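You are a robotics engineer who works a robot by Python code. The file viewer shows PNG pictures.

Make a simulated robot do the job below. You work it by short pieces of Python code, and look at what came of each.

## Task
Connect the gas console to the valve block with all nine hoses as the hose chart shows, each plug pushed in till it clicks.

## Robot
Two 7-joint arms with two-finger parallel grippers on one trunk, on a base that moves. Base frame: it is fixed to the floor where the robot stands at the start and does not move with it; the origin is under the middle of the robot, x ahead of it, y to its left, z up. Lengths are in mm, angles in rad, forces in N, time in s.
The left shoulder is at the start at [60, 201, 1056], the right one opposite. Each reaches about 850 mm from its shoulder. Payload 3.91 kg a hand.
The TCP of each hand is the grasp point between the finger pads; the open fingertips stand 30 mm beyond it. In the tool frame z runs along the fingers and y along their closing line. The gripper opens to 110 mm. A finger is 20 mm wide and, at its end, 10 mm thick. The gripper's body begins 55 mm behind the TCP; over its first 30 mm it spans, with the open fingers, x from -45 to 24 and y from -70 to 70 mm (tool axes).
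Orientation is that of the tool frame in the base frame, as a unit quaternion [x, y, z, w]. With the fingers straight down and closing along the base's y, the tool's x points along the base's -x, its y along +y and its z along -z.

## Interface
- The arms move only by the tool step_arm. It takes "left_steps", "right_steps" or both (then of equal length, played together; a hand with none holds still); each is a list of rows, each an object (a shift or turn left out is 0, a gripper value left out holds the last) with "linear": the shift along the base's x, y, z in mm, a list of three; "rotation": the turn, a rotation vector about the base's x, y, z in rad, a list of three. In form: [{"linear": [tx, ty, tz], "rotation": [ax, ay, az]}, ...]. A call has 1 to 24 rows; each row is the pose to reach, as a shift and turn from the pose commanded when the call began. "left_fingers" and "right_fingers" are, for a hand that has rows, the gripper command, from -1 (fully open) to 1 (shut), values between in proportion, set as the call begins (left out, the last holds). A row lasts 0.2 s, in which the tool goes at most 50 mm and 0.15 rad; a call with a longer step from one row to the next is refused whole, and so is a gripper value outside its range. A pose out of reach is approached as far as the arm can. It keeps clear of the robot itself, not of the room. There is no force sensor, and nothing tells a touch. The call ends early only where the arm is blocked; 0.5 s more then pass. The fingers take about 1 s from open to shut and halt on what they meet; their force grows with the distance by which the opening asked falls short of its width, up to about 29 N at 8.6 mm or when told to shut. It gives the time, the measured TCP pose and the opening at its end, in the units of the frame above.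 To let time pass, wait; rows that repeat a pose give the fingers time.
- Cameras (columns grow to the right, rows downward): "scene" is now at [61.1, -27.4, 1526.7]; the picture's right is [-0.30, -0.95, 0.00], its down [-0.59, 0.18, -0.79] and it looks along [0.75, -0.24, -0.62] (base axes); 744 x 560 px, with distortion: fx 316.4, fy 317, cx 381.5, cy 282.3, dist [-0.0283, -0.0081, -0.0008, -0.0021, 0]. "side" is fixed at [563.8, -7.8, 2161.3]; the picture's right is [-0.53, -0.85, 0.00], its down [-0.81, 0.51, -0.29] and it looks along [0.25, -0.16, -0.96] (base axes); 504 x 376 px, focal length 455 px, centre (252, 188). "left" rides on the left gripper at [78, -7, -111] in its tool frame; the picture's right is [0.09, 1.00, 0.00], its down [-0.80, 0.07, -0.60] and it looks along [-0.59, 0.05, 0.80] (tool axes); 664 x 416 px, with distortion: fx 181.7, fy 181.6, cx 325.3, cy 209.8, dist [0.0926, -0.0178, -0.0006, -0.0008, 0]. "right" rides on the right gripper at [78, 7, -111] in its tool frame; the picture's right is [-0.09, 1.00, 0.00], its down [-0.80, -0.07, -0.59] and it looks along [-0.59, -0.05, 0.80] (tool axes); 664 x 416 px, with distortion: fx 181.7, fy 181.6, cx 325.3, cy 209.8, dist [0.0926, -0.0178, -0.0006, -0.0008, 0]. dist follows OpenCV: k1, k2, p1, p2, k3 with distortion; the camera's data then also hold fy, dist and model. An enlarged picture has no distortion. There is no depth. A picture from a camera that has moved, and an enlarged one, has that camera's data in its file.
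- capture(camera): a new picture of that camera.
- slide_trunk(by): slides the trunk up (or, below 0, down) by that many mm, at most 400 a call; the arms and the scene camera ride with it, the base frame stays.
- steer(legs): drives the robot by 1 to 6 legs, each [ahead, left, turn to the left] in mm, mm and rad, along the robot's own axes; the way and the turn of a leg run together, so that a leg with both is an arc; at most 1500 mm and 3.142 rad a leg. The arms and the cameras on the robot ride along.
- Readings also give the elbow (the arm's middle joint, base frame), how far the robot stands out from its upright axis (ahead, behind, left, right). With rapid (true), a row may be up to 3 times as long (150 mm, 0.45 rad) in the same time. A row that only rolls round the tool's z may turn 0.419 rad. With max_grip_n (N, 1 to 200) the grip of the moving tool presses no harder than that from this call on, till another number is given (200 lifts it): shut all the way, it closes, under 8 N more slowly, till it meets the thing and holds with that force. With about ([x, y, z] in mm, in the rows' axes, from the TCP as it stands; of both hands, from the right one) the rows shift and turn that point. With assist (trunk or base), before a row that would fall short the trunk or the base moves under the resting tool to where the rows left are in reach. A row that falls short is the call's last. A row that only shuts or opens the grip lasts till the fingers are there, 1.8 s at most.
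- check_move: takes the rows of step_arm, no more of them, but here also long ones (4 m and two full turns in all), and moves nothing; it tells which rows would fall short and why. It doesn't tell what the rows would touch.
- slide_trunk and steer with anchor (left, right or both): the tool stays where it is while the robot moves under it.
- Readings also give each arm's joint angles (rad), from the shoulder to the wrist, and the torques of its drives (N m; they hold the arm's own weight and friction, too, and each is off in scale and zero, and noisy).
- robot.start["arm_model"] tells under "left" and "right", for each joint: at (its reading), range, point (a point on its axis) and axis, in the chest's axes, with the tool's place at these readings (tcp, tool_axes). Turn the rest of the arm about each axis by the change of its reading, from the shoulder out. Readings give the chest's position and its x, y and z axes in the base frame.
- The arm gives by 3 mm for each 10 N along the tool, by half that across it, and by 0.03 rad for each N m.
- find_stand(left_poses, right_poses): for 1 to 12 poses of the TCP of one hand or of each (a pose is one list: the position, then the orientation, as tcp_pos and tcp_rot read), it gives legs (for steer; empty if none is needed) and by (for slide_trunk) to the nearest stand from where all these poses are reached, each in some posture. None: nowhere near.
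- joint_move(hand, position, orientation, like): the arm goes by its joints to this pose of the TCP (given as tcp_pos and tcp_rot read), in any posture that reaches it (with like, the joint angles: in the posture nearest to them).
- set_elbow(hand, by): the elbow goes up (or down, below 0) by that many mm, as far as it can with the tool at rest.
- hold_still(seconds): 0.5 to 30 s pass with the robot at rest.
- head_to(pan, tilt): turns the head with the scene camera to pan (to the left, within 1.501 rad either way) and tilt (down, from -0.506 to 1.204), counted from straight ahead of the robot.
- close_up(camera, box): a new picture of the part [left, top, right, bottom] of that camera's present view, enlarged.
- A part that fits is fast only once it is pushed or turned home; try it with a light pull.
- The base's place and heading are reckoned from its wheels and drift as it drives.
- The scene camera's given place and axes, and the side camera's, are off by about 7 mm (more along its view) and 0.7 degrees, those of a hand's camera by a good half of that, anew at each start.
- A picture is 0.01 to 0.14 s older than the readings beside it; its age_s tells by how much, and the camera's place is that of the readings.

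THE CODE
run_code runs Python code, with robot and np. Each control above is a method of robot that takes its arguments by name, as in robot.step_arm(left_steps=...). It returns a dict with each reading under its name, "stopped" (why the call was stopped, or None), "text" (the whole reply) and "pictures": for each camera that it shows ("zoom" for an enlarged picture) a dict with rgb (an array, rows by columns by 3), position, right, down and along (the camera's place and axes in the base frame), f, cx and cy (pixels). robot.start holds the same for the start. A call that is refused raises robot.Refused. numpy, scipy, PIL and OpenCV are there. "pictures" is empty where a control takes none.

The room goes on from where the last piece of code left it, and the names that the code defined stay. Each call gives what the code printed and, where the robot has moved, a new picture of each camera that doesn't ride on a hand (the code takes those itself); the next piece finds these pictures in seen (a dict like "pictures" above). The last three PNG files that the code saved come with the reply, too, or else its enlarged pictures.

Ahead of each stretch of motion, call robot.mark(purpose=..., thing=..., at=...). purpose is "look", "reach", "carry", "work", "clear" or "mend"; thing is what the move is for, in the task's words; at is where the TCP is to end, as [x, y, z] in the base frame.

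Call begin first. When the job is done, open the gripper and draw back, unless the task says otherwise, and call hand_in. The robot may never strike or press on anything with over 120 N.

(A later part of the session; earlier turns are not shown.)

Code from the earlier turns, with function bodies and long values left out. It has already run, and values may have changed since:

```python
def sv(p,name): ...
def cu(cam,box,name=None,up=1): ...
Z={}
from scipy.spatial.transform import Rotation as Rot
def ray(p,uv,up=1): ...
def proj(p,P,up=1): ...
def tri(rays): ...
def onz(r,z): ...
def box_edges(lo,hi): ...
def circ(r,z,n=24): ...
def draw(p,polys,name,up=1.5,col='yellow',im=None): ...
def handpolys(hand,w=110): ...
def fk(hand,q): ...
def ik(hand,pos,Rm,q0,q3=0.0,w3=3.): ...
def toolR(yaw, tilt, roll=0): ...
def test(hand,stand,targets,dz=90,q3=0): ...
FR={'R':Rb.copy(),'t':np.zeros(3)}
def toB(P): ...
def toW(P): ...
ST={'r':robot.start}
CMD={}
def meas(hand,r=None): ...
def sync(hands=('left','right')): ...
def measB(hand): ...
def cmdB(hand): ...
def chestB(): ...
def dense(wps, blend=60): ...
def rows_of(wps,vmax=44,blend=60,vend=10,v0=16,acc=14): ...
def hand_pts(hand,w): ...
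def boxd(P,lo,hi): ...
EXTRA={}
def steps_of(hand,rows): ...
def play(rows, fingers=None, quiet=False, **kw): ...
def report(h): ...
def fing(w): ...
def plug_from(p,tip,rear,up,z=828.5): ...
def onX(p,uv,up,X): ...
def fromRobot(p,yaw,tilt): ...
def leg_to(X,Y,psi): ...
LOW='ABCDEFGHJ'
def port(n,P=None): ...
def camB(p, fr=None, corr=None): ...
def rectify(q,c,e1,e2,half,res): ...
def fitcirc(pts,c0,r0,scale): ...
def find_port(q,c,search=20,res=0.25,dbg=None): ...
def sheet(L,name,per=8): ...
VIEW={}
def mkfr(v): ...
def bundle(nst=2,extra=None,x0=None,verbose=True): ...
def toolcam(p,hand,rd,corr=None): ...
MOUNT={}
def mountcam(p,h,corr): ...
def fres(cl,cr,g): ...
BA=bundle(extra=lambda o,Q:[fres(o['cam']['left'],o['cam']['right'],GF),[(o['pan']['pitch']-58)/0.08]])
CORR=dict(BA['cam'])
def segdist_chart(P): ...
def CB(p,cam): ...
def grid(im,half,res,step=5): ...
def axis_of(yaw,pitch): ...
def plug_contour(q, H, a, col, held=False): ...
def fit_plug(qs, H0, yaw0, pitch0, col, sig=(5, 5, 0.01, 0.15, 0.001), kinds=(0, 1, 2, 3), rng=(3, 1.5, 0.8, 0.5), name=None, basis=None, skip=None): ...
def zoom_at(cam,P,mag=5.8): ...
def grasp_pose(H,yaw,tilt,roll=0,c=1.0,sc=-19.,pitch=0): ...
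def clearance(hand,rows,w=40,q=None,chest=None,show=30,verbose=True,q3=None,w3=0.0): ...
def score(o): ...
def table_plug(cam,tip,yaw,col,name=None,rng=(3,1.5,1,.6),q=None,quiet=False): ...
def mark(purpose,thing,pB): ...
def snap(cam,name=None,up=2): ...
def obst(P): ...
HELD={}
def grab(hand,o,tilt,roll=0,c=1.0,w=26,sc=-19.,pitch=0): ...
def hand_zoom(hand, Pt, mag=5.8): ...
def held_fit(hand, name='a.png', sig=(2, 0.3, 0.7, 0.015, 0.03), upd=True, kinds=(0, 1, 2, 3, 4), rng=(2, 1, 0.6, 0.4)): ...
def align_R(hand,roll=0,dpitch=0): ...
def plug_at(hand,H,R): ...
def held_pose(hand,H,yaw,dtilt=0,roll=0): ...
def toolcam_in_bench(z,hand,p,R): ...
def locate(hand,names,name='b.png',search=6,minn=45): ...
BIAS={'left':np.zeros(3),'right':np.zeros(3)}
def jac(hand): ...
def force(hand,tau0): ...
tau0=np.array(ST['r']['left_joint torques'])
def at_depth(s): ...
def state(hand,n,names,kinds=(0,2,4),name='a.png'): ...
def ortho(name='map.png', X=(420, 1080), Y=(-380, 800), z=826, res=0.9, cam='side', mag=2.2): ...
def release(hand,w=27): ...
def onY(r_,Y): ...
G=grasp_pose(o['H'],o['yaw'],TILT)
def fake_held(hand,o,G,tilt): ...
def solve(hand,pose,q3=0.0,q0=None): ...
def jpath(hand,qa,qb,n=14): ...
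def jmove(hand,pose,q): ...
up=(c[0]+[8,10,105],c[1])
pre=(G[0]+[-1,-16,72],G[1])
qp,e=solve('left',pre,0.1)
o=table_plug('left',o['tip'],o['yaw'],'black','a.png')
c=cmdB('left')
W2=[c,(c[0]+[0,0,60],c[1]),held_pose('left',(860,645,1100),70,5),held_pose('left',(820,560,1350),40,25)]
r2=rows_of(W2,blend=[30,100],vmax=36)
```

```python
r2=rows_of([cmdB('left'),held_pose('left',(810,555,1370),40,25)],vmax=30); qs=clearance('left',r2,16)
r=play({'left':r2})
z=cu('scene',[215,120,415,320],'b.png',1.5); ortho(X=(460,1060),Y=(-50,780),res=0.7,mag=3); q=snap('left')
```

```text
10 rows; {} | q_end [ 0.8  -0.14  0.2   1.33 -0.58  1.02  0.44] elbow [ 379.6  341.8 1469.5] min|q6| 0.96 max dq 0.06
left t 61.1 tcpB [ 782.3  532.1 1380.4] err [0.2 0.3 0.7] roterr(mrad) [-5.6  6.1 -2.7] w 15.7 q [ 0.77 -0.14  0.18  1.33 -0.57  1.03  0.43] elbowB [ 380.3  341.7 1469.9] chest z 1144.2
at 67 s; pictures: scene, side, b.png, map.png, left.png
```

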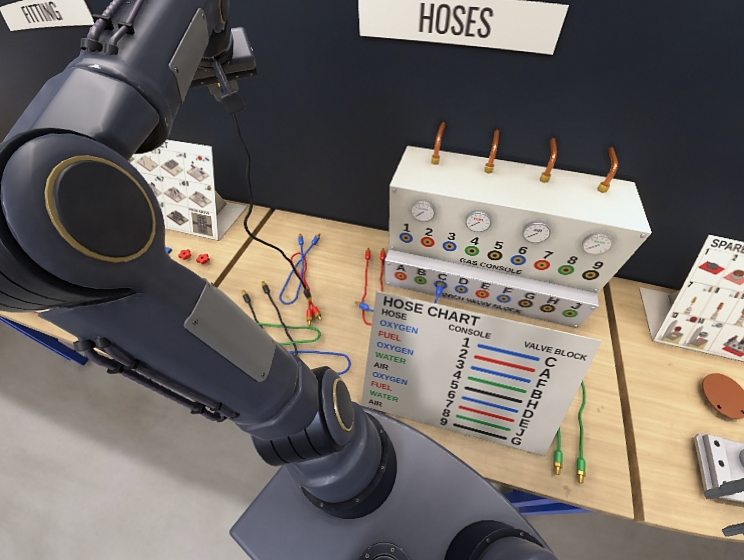

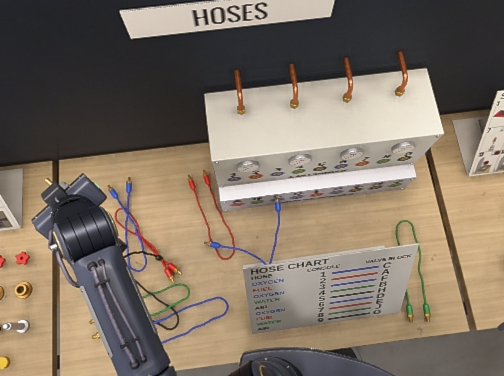

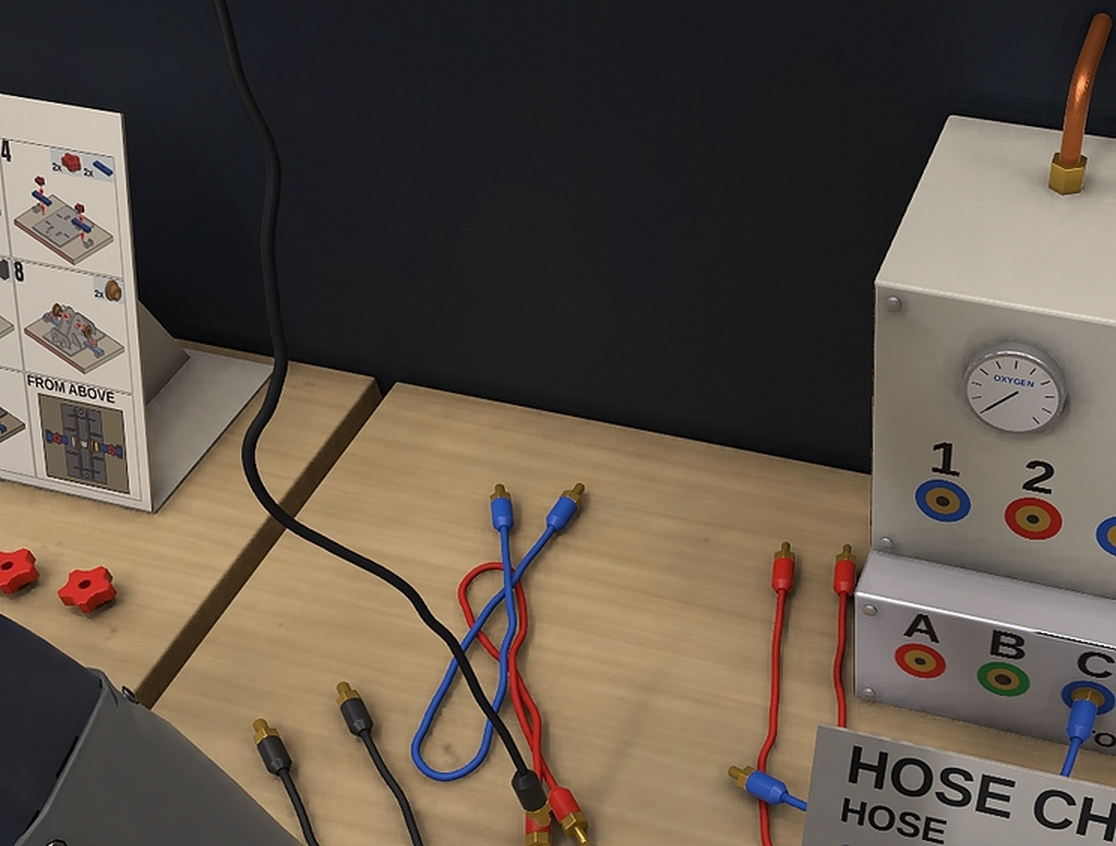

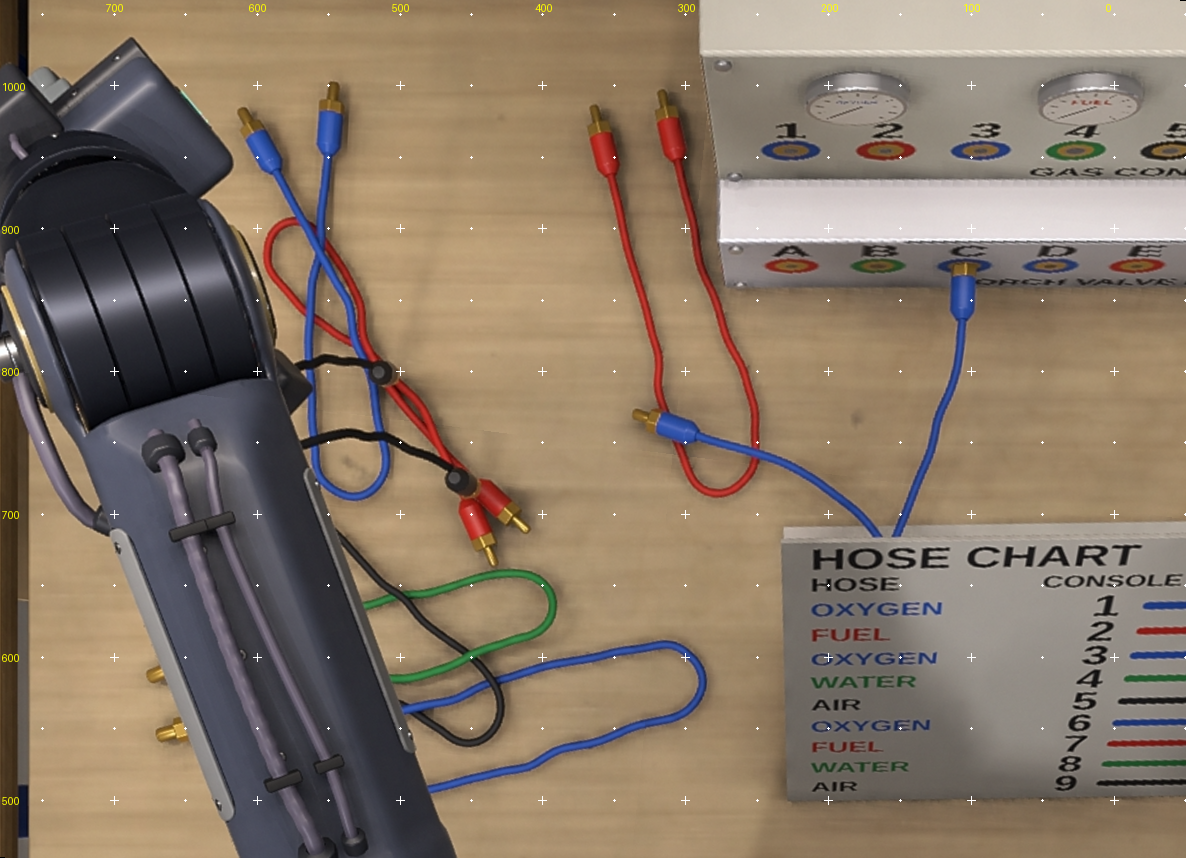

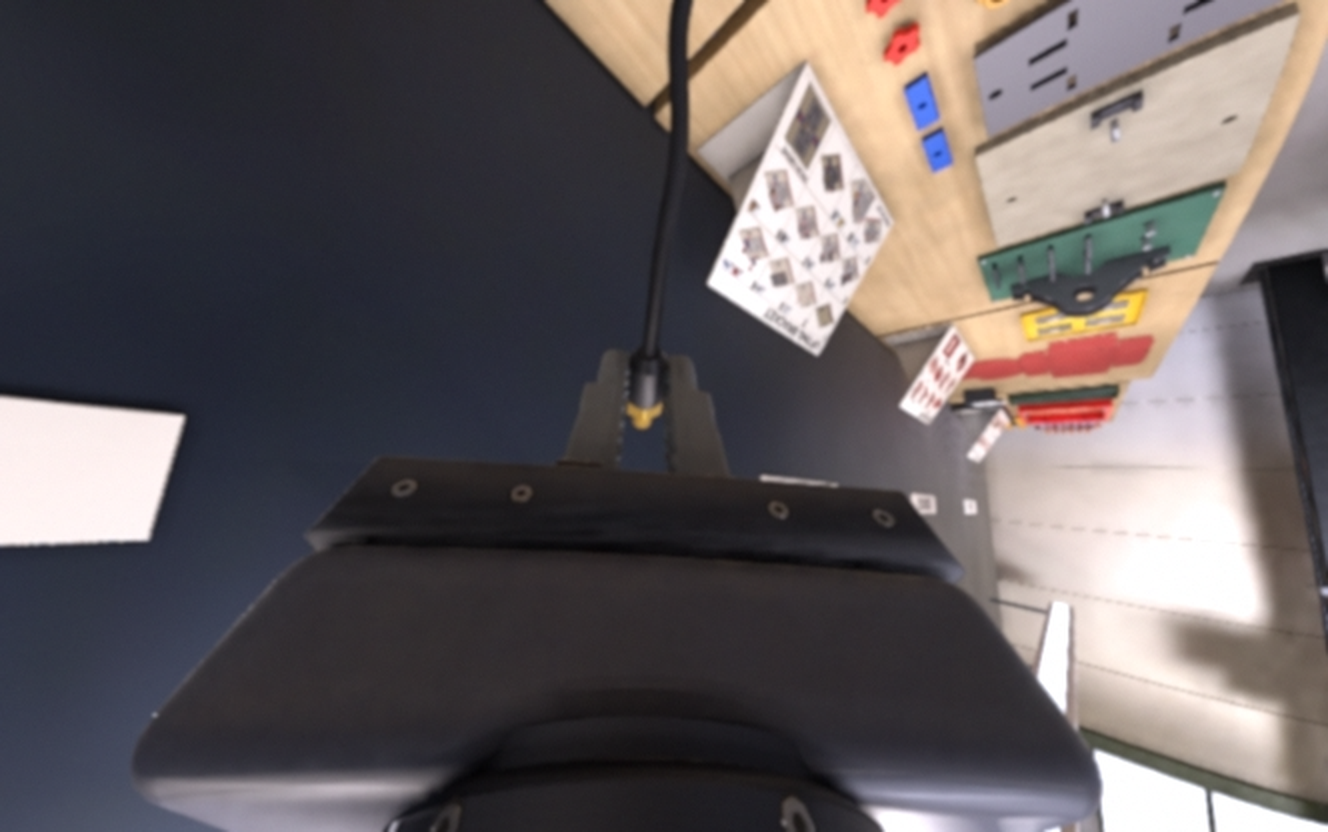

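```python
P=port('G')
Wa=[cmdB('left'),held_pose('left',(800,300,1425),15,30),held_pose('left',(800,-50,1425),-10,35),held_pose('left',(805,-235,1385),-20,38)]
ra=rows_of(Wa,blend=120,vmax=46,v0=10,vend=10,acc=8); qs=clearance('left',ra,16,show=60); print(np.round(qs[::4],2).tolist())
Wb=[Wa[-1],held_pose('left',(825,-195,1200),-12,12),held_pose('left',(840,-145,1020),0,-10),held_pose('left',(833,-126,925),0,-3),plug_at('left',P-[24,0,0],align_R('left'))]
rb=rows_of(Wb,blend=[100,60,25],vmax=36,vend=8); qs=clearance('left',rb,16,q=qs[-1],show=40)
print(robot.check_move(left_steps=steps_of('left',ra[:24]))['text'])
```

```text
21 rows; {} | q_end [-0.51  0.89  0.91  0.89 -1.7   1.42  1.04] elbow [ 583.4  129.8 1388.2] min|q6| 1.02 max dq 0.19
[[0.76, -0.16, 0.19, 1.35, -0.58, 1.02, 0.45], [0.67, -0.28, 0.38, 1.48, -0.61, 1.07, 0.5], [0.59, -0.23, 0.82, 1.51, -0.75, 1.17, 0.73], [0.09, 0.28, 1.09, 1.38, -1.31, 1.5, 1.09], [-0.35, 0.7, 0.97, 1.11, -1.61, 1.5, 1.1], [-0.51, 0.89, 0.91, 0.89, -1.7, 1.42, 1.04]]
16 rows; {'fing-valve': (33, 15), 'body-gauge': (38, 10), 'cam-chart': (26, 11), 'cam-gusset': (25, 15), 'fore-chart': (33, 15)} | q_end [ 0.01  1.36  0.76  1.3  -1.62  1.19  1.61] elbow [ 704.2  165.8 1209.4] min|q6| 1.19 max dq 0.09
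every row is in reach
at 70 s; pictures: scene, side
```

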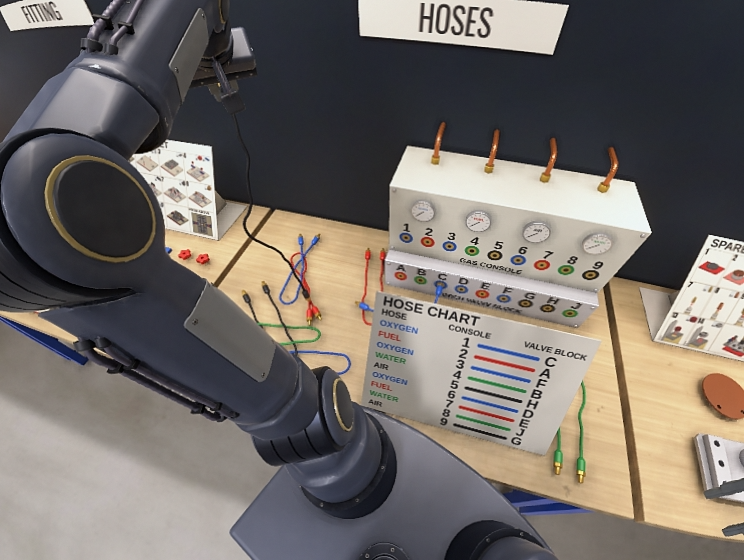

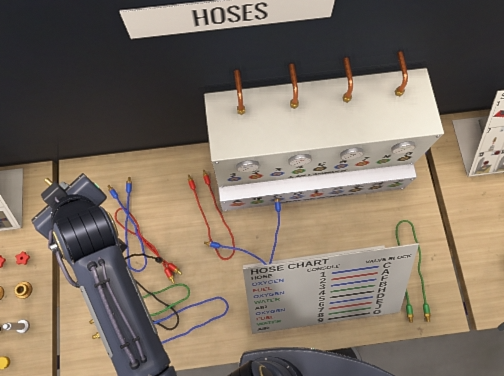

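```python
Wa=[cmdB('left'),held_pose('left',(835,300,1420),15,35),held_pose('left',(840,-40,1420),-10,42),held_pose('left',(840,-225,1380),-20,45)]
ra=rows_of(Wa,blend=120,vmax=44,v0=9,vend=9,acc=7); qs=clearance('left',ra,16,show=60)
mark('carry','black air hose to valve block port G',Wb[-1][0])
r=play({'left':ra})
z=cu('scene',[430,60,700,400],'b.png',1.5); z=cu('side',[290,130,490,330],'c.png',2)
```

```text
22 rows; {} | q_end [-0.42  0.86  0.87  1.01 -1.79  1.28  1.14] elbow [ 596.8  152.3 1387.2] min|q6| 1.00 max dq 0.14
left t 76.1 tcpB [ 805.6 -212.7 1377.4] err [ 0.7 -0.7  0.7] roterr(mrad) [6.2 1.6 1. ] w 15.7 q [-0.4   0.89  0.96  1.01 -1.85  1.33  1.12] elbowB [ 604.   152.8 1378.9] chest z 1143.4
at 77 s; pictures: scene, side, b.png, c.png
```

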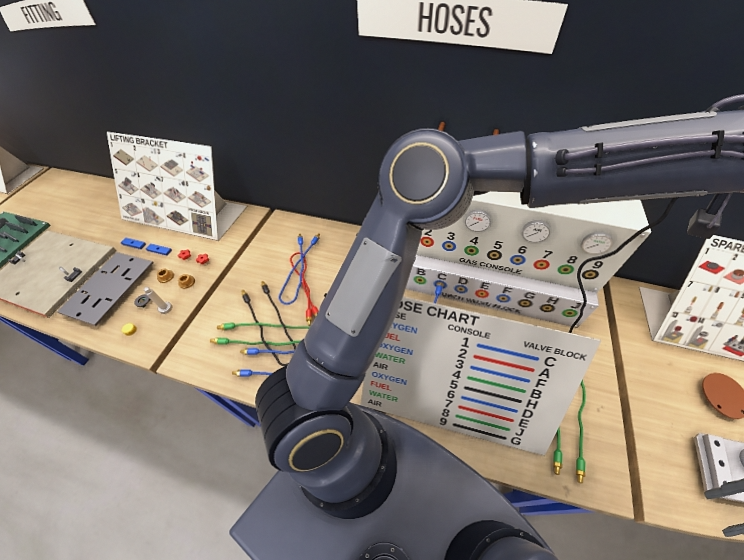

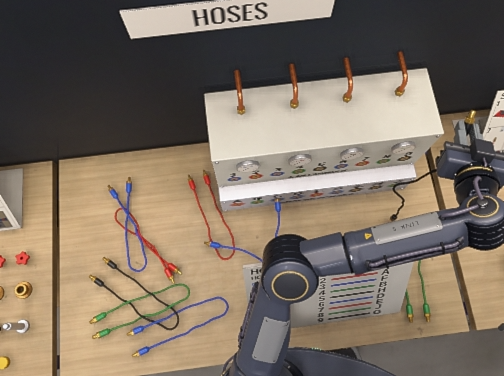

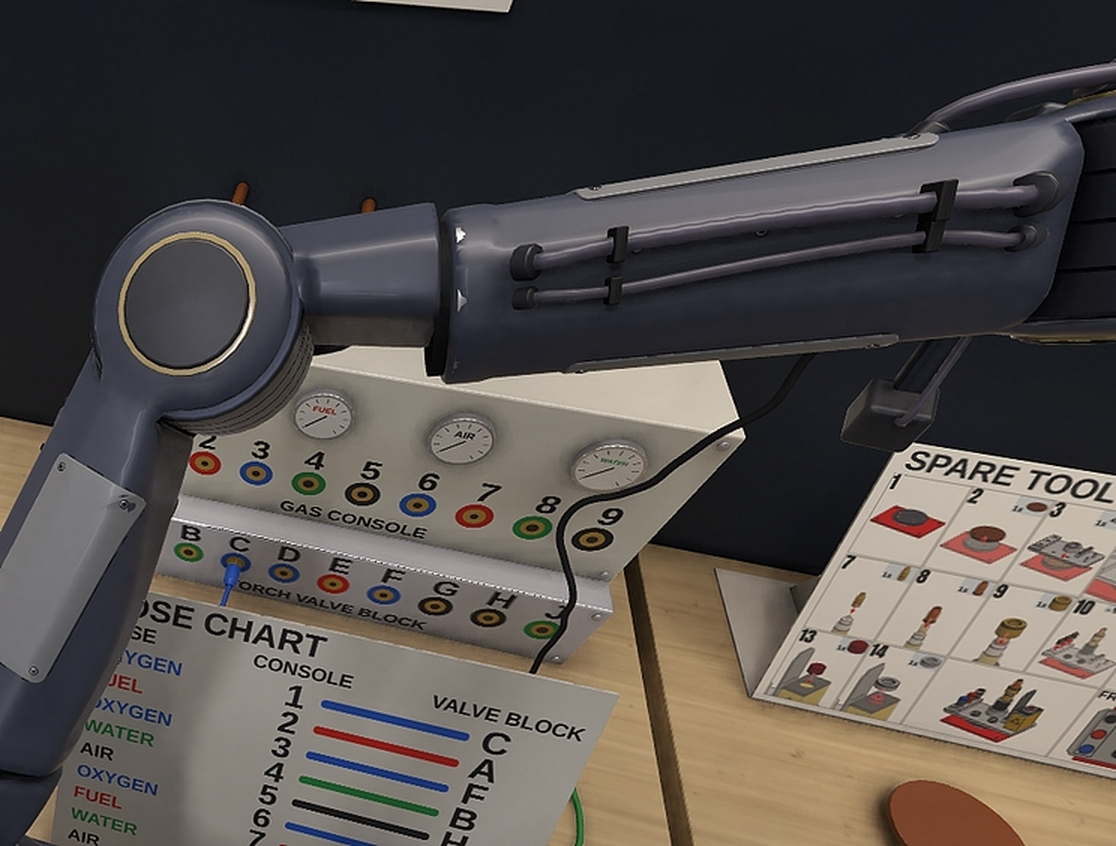

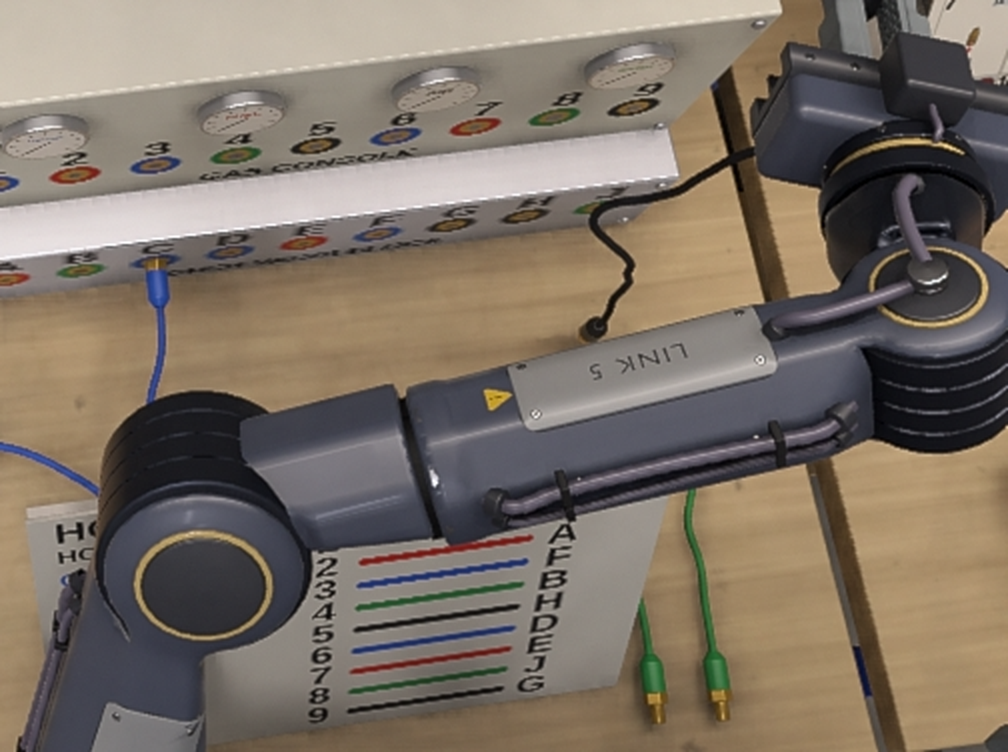

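```python
Wb=[cmdB('left'),held_pose('left',(840,-185,1230),-12,18),held_pose('left',(842,-150,1090),-3,-5)]
rb=rows_of(Wb,blend=100,vmax=34,vend=12); qs=clearance('left',rb,16,show=40)
r=play({'left':rb})
z=cu('scene',[480,200,680,400],'b.png',1.5); z=cu('side',[320,150,490,300],'c.png',2); q=snap('left')
```

```text
11 rows; {} | q_end [-0.13  1.17  1.03  0.98 -1.38  1.59  1.22] elbow [ 676.8  152.6 1281.8] min|q6| 1.34 max dq 0.06
left t 80.1 tcpB [ 815.  -147.5 1116.7] err [-0.5  1.   0.1] roterr(mrad) [4.2 0.9 0.5] w 15.7 q [-0.13  1.17  1.04  0.98 -1.39  1.6   1.23] elbowB [ 674.9  154.4 1281.2] chest z 1144.3
at 81 s; pictures: scene, side, b.png, c.png, left.png
```

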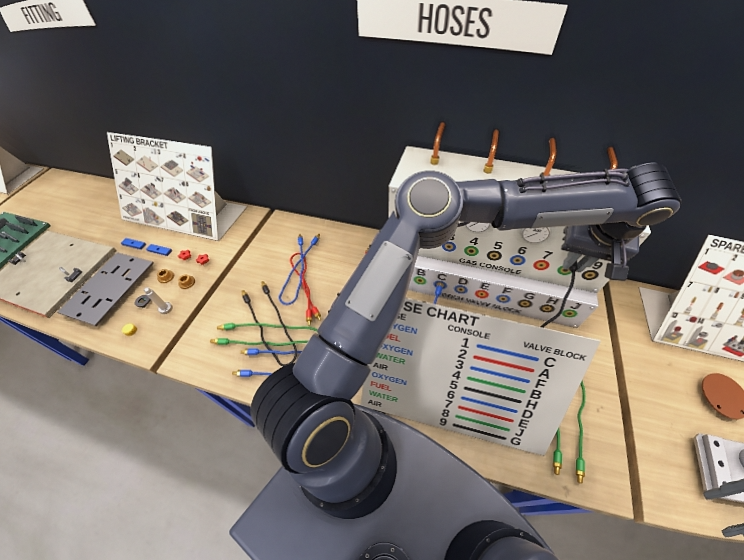

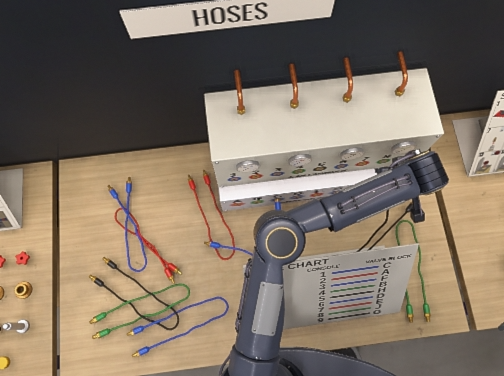

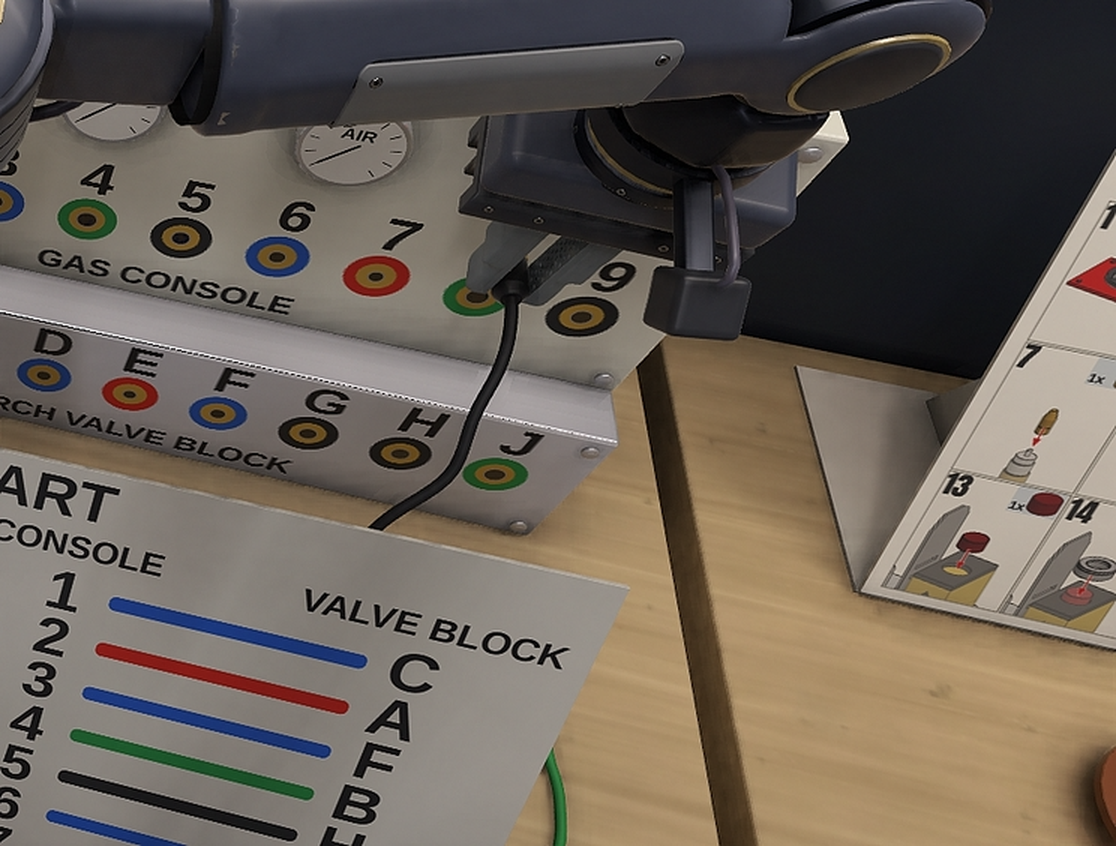

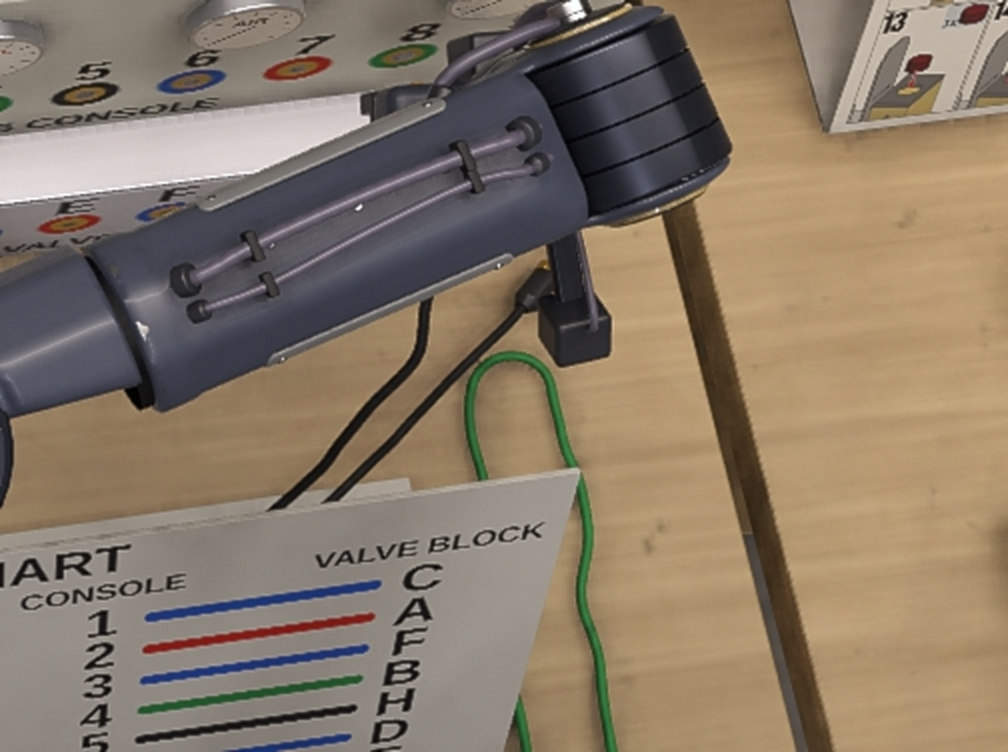

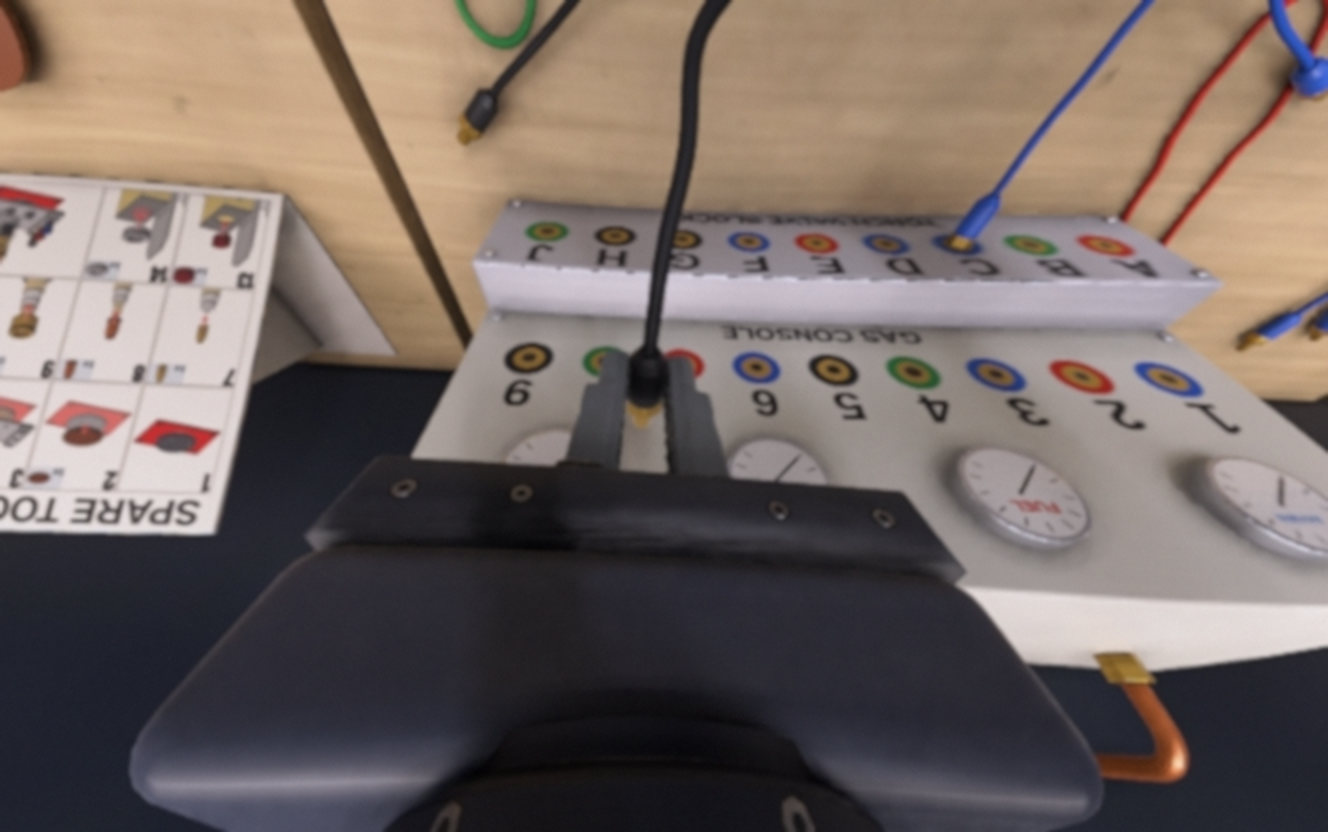

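```python
def neighbours(n):
    n=str(n); row=LOW if n in LOW else '123456789'; i=row.index(n)
    L=[row[j] for j in range(max(0,i-4),min(9,i+5)) if row[j] not in USED]
    if row!=LOW: L+=[LOW[j] for j in range(max(0,i-3),min(9,i+4))]
    L+=[row[j] for j in range(max(0,i-2),min(9,i+3)) if row[j] in USED]
    return L
USED={'C'}
INS={}
def aim(hand,n,names=None,fit=True,**kw):
    global tau0
    if fit: held_fit(hand,'a.png',**kw)
    pt,Rt=locate(hand,names or neighbours(n)); h=HELD[hand]; P=port(n)
    tip=pt+Rt@(h['H']+14*h['a'])-P; ax=Rt@h['a']
    print('tip-port',tip,'axis',ax.round(3).tolist())
    BIAS[hand]=pt-cmdB(hand)[0]; tau0=np.array(ST['r'][hand+'_joint torques'])
    INS[hand]={'n':n,'tip':tip,'ax':ax,'cmd':cmdB(hand),'tipw':pt+Rt@(h['H']+14*h['a'])-BIAS[hand]}
def at_depth(hand,s):
    I=INS[hand]; pc,Rc_=I['cmd']; dR=Rot.from_rotvec(np.cross(I['ax'],[1,0,0])).as_matrix()
    p=I['tipw']+dR@(pc-I['tipw'])
    return p+np.array([s+14-I['tip'][0],-I['tip'][1],-I['tip'][2]]),dR@Rc_
def state(hand,name='a.png'):
    n=INS[hand]['n']
    f=held_fit(hand,upd=False,kinds=(0,2,4),name=name,sig=(4,.3,.7,.015,.05),rng=(3,1.5,.8,.4)); p2,R2=locate(hand,[x for x in neighbours(n) if x!=str(n)],name=None,search=12)
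    Rn=toolR(0,HELD[hand]['tilt']); H=p2+R2@Rn.T@f['H']; e=H-port(n)
    v=H-(p2+R2@MOUNT[hand][0]); depth=e[0]-e[2]*v[0]/v[2]
    print('H-port',e,'depth along view %.2f'%depth,'F',force(hand,tau0)); return depth
def push(hand,thing,top=9.):
    s0=INS[hand]['tip'][0]-14
    mark('work','push '+thing,at_depth(hand,0)[0])
    ss=[s0+3,-17,-13.5,-9,-4.5,0,4,7,top]
    r=play({hand:[at_depth(hand,s) for s in ss]},quiet=True); print('err',measB(hand)[0]-cmdB(hand)[0])
    return state(hand)
def tug(hand,thing,name='c.png'):
    mark('work','light pull on '+thing,at_depth(hand,-3.5)[0])
    r=play({hand:[at_depth(hand,s) for s in (2,-2,-3.5)]},quiet=True); print('err',measB(hand)[0]-cmdB(hand)[0])
    return state(hand,name)
f=held_fit('left','a.png',sig=(3,.3,1,.015,.06))
P=port('G')
Wb=[cmdB('left'),held_pose('left',(842,-140,1000),0,-10),held_pose('left',(833,-126,920),0,-3),plug_at('left',P-[24,0,0]-BIAS['left'],align_R('left'))]
rb=rows_of(Wb,blend=[60,25],vmax=34,vend=8); qs=clearance('left',rb,16,show=40)
r=play({'left':rb})
aim('left','G'); q=snap('left')
```

```text
held: dH [ 1.5 -0.  -0.1] dtip [ 1.5 -0.2 -0.1] yaw -0.6 pitch 0.3 [{0: (10, 0.01), 1: (6, 0.01), 2: (19, -0.01), 3: (13, 0.01)}]
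9 rows; {'fing-valve': (32, 8), 'body-gauge': (33, 2), 'cam-chart': (23, 4), 'cam-gusset': (27, 8), 'fore-chart': (35, 8), 'upper-chart': (35, 8)} | q_end [ 0.05  1.4   0.84  1.3  -1.68  1.24  1.59] elbow [ 709.1  171.4 1193.6] min|q6| 1.24 max dq 0.08
left t 83.5 tcpB [ 809.1 -123.2  903.4] err [ 0.7 -0.4  0.1] roterr(mrad) [-0.4  4.6 -2. ] w 15.7 q [ 0.05  1.4   0.85  1.3  -1.68  1.25  1.59] elbowB [ 710.3  173.9 1191.8] chest z 1144.8
held: dH [1.2 0.1 0.3] dtip [ 1.2 -0.   0.5] yaw -0.3 pitch 0.9 [{0: (11, 0.07), 1: (3, -0.25), 2: (18, -0.02), 3: (13, -0.02)}]
locate [('D', 144, 0.3), ('E', 144, 0.3), ('F', 131, 0.4), ('G', 77, 1.0), ('H', 144, 0.1), ('J', 144, 0.2)] true-cmd [-1.1  0.3 -0.1  2.   0.2 -0.4] sd [0.1 0.1 0.3 0.8 6.  1.2]
tip-port [-9.8 -0.  -0.3] axis [1.0, 0.005, 0.01]
at 84 s; pictures: scene, side, a.png, b.png, left.png
```

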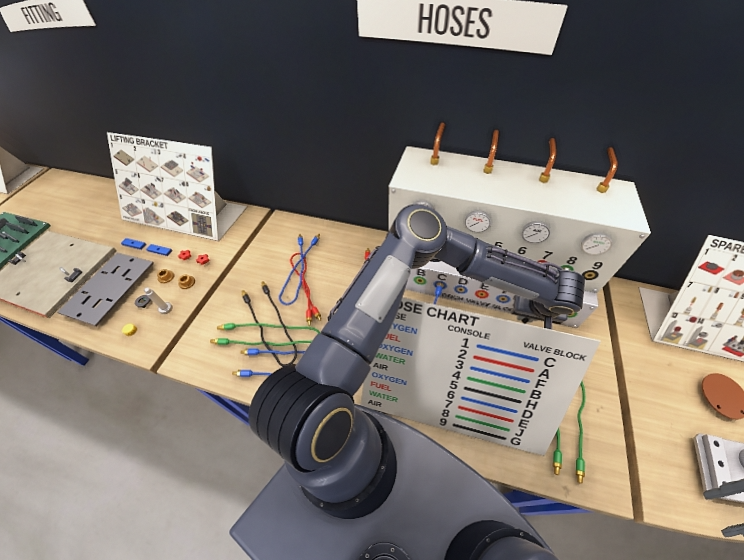

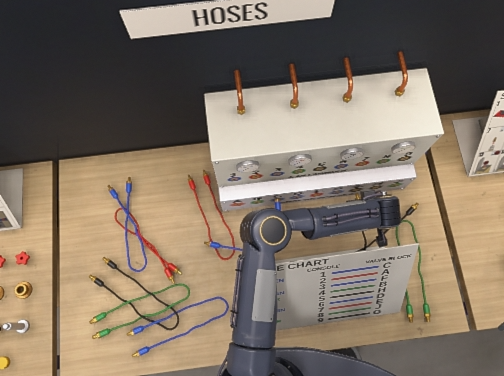

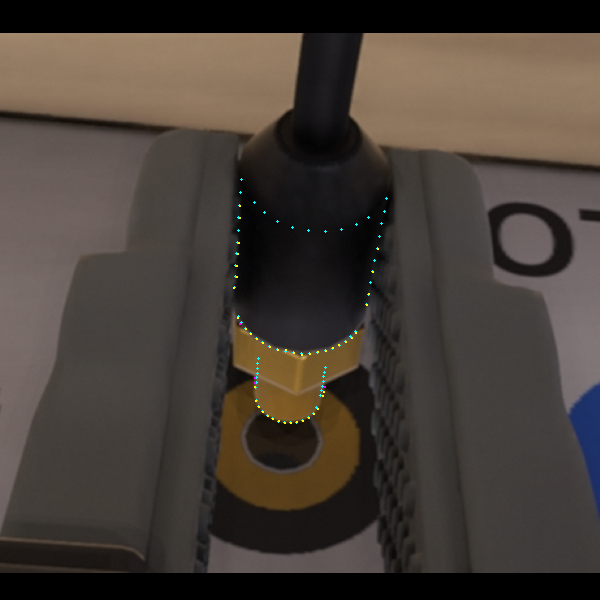

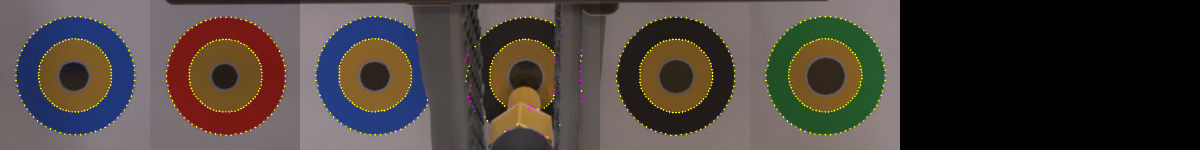

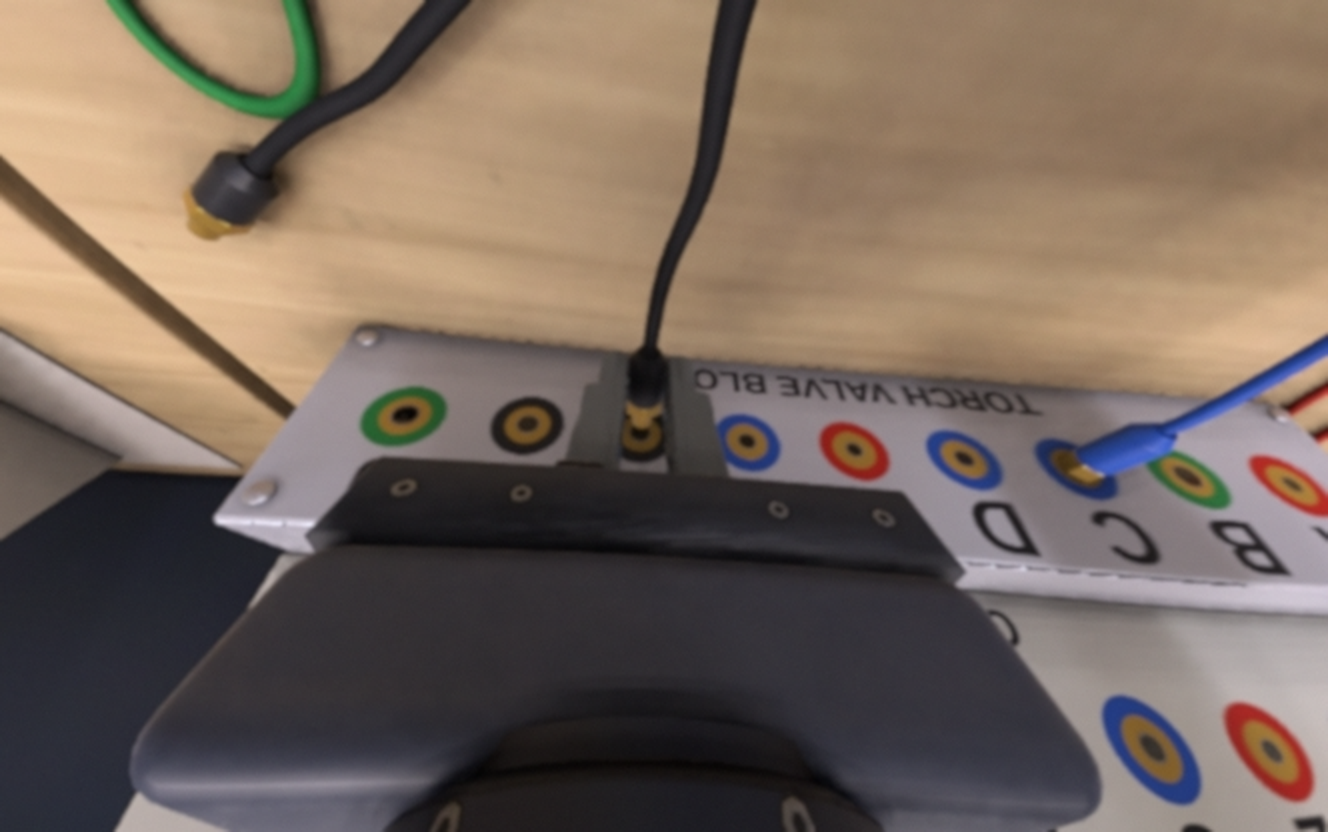

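```python
d=push('left','black plug into port G')
if d>-0.3: d2=tug('left','black plug in port G')
```

```text
err [-7.3  1.   0. ]
held: dH [ 2.1 -0.   0. ] dtip [ 2.1 -0.2  0.7] yaw -0.6 pitch 2.8 [{0: (11, 0.05), 2: (19, -0.02), 4: (3, -0.02)}]
locate [('D', 144, 0.1), ('E', 144, 0.1), ('F', 144, 0.3), ('H', 143, 0.4), ('J', 134, 0.3)] true-cmd [-9.7  0.4 -0.1  4.9 -0.  -3.5] sd [0.1 0.1 0.1 0.8 6.  1. ]
H-port [ 1.2 -0.1 -0.3] depth along view 0.85 F [17.3 -2.9  2.7]
err [ 5.  -0.3 -0.5]
held: dH [ 2.3 -0.  -0.1] dtip [ 2.3 -0.2  0.7] yaw -0.6 pitch 3.1 [{0: (12, 0.06), 2: (19, -0.02), 4: (3, -0.02)}]
locate [('D', 144, 0.2), ('E', 144, 0.1), ('F', 144, 0.3), ('H', 144, 0.4), ('J', 144, 0.3)] true-cmd [ 2.7  0.3 -0.1 -1.   0.  -0.7] sd [0.1 0.1 0.1 0.8 6.  1. ]
H-port [ 1.4 -0.  -0.4] depth along view 0.85 F [-7.5  1.1  3.3]
at 86 s; pictures: scene, side, a.png, c.png
```

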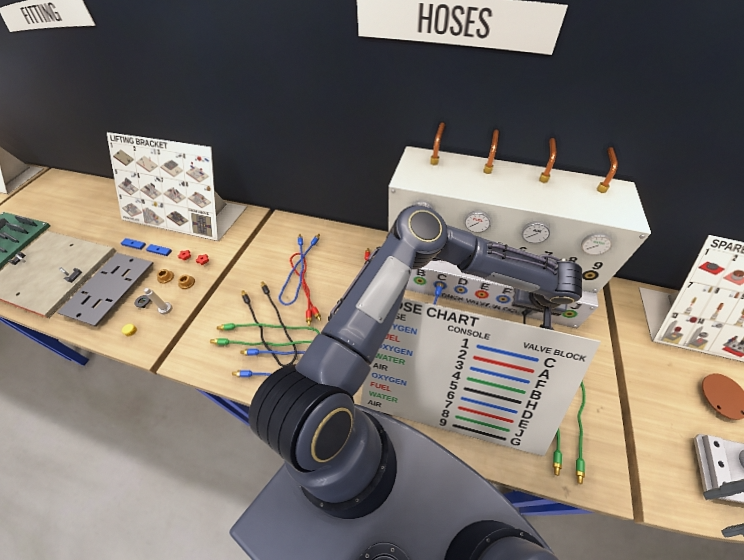

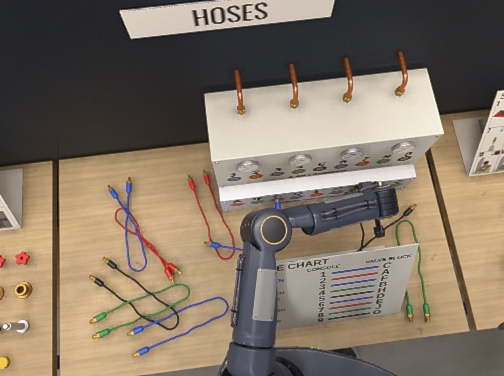

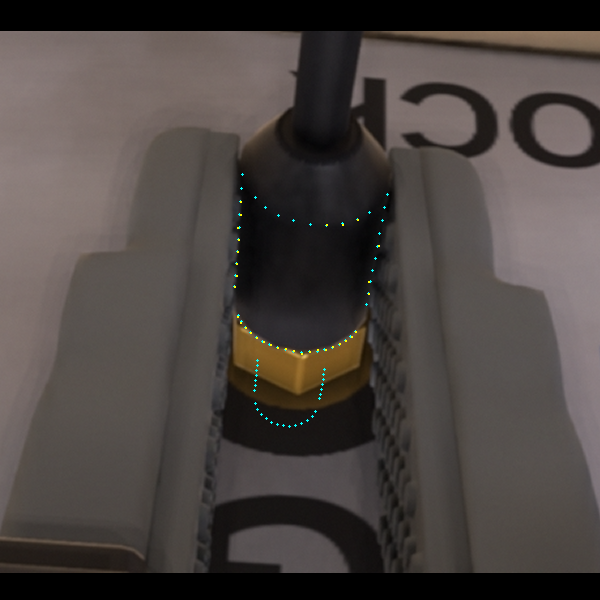

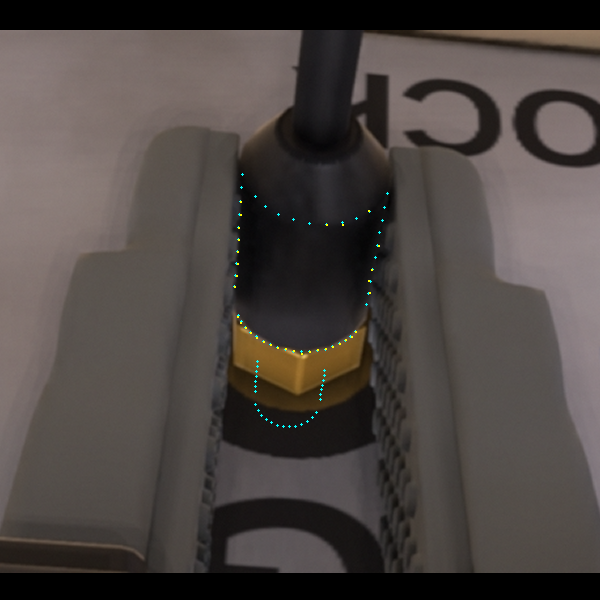

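```python
USED.add('G'); EXTRA['G']=([824,-131,871],[860,-113,888])
def cam_of(k): v=VIEW[k]; return camB(Z[k],mkfr(BA['st'][v[1]]),CORR[v[0]])
GC=[]
for obs in [{'c8':(456,53),'c4':(188,268),'s4':(360,222)},{'c8':(866,128),'c4':(424,283),'s4':(775,172)},{'c9':(422,29),'c4':(668,298),'s5':(315,281)},{'c9':(883,111),'c4':(920,314),'s5':(725,232)}]:
    X,e=tri([ray(cam_of(k),uv,VIEW[k][3]) for k,uv in obs.items()]); GC.append(X); print(X,np.round(e,1))
def onXp(r_,X): o_,d=r_; return o_+d*(X-o_[0])/d[0]
print([onXp(ray(cam_of('c8'),uv,1.5),886) for uv in [(762,130),(952,135)]])
ortho(X=(560,1000),Y=(-450,50),res=0.5,mag=4)
```

```text
[ 889.1  186.1 1100.3] [0.9 1.  0.2]
[ 889.1   56.3 1100.1] [0.7 0.9 0.4]
[ 889.1  -73.5 1100.2] [0.6 0.6 0.3]
[ 889.  -203.6 1100.6] [0.6 0.8 0.3]
[array([ 886. ,   86.2, 1094.3]), array([ 886. ,   30.8, 1105.8])]
at 86 s; pictures: map.png
```

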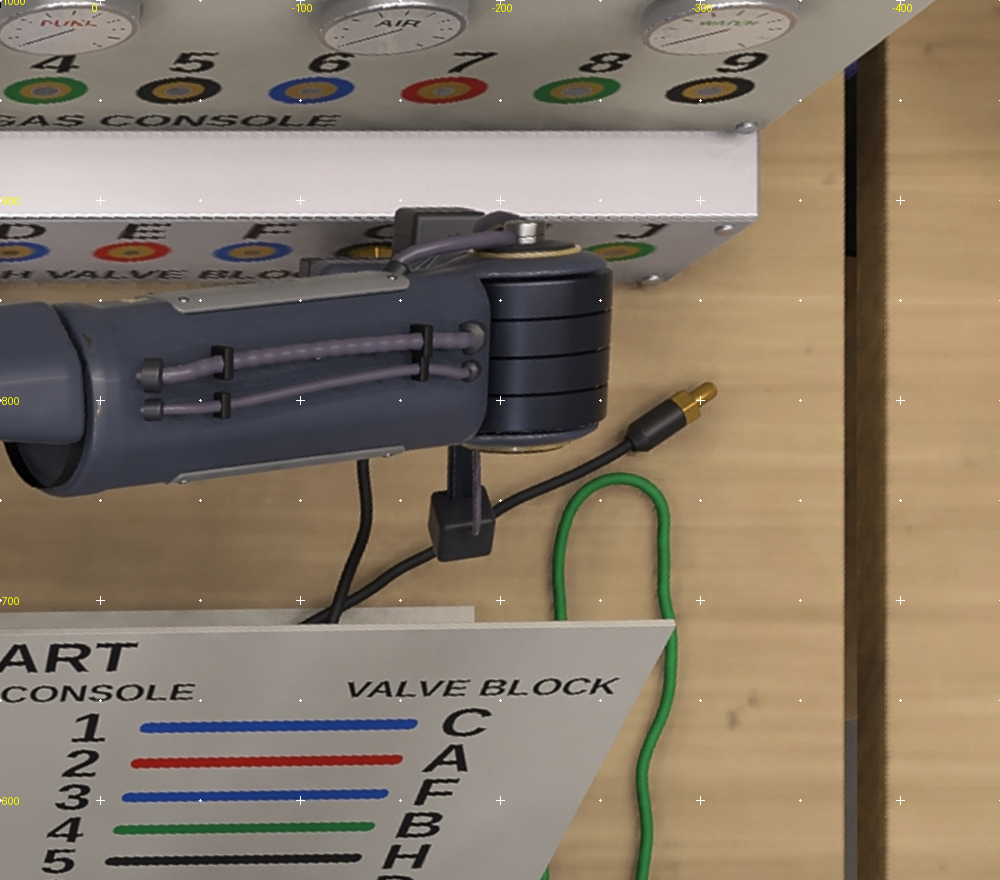

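```python
_obst1=obst
def obst(P):
    o=_obst1(P); d=[]
    for g in GC:
        rr=np.hypot(P[:,1]-g[1],P[:,2]-g[2])-30; dx=888-P[:,0]
        d.append(np.hypot(np.maximum(rr,0),np.maximum(dx,0))+np.minimum(np.maximum(rr,dx),0))
    o['gauge']=np.min(d,0); return o
_hp=hand_pts
def hand_pts(hand,w):
    d=_hp(hand,w); b=d['body']; k=(b[:,0]<-27); b[k,1]*=17/25; return d
ortho(X=(620,1030),Y=(250,680),res=0.42,mag=5)
z=cu('scene',[265,225,345,330],'b.png',1.8)
oR=table_plug('side',(808,-308),-55,'black','a.png')
```

```text
side black tip [ 805.5 -304.8  828.5] yaw -55.9 [{0: (20, -0.06), 1: (14, 0.04), 2: (19, -0.05), 3: (5, -0.3)}]
at 86 s; pictures: map.png, b.png, a.png
```

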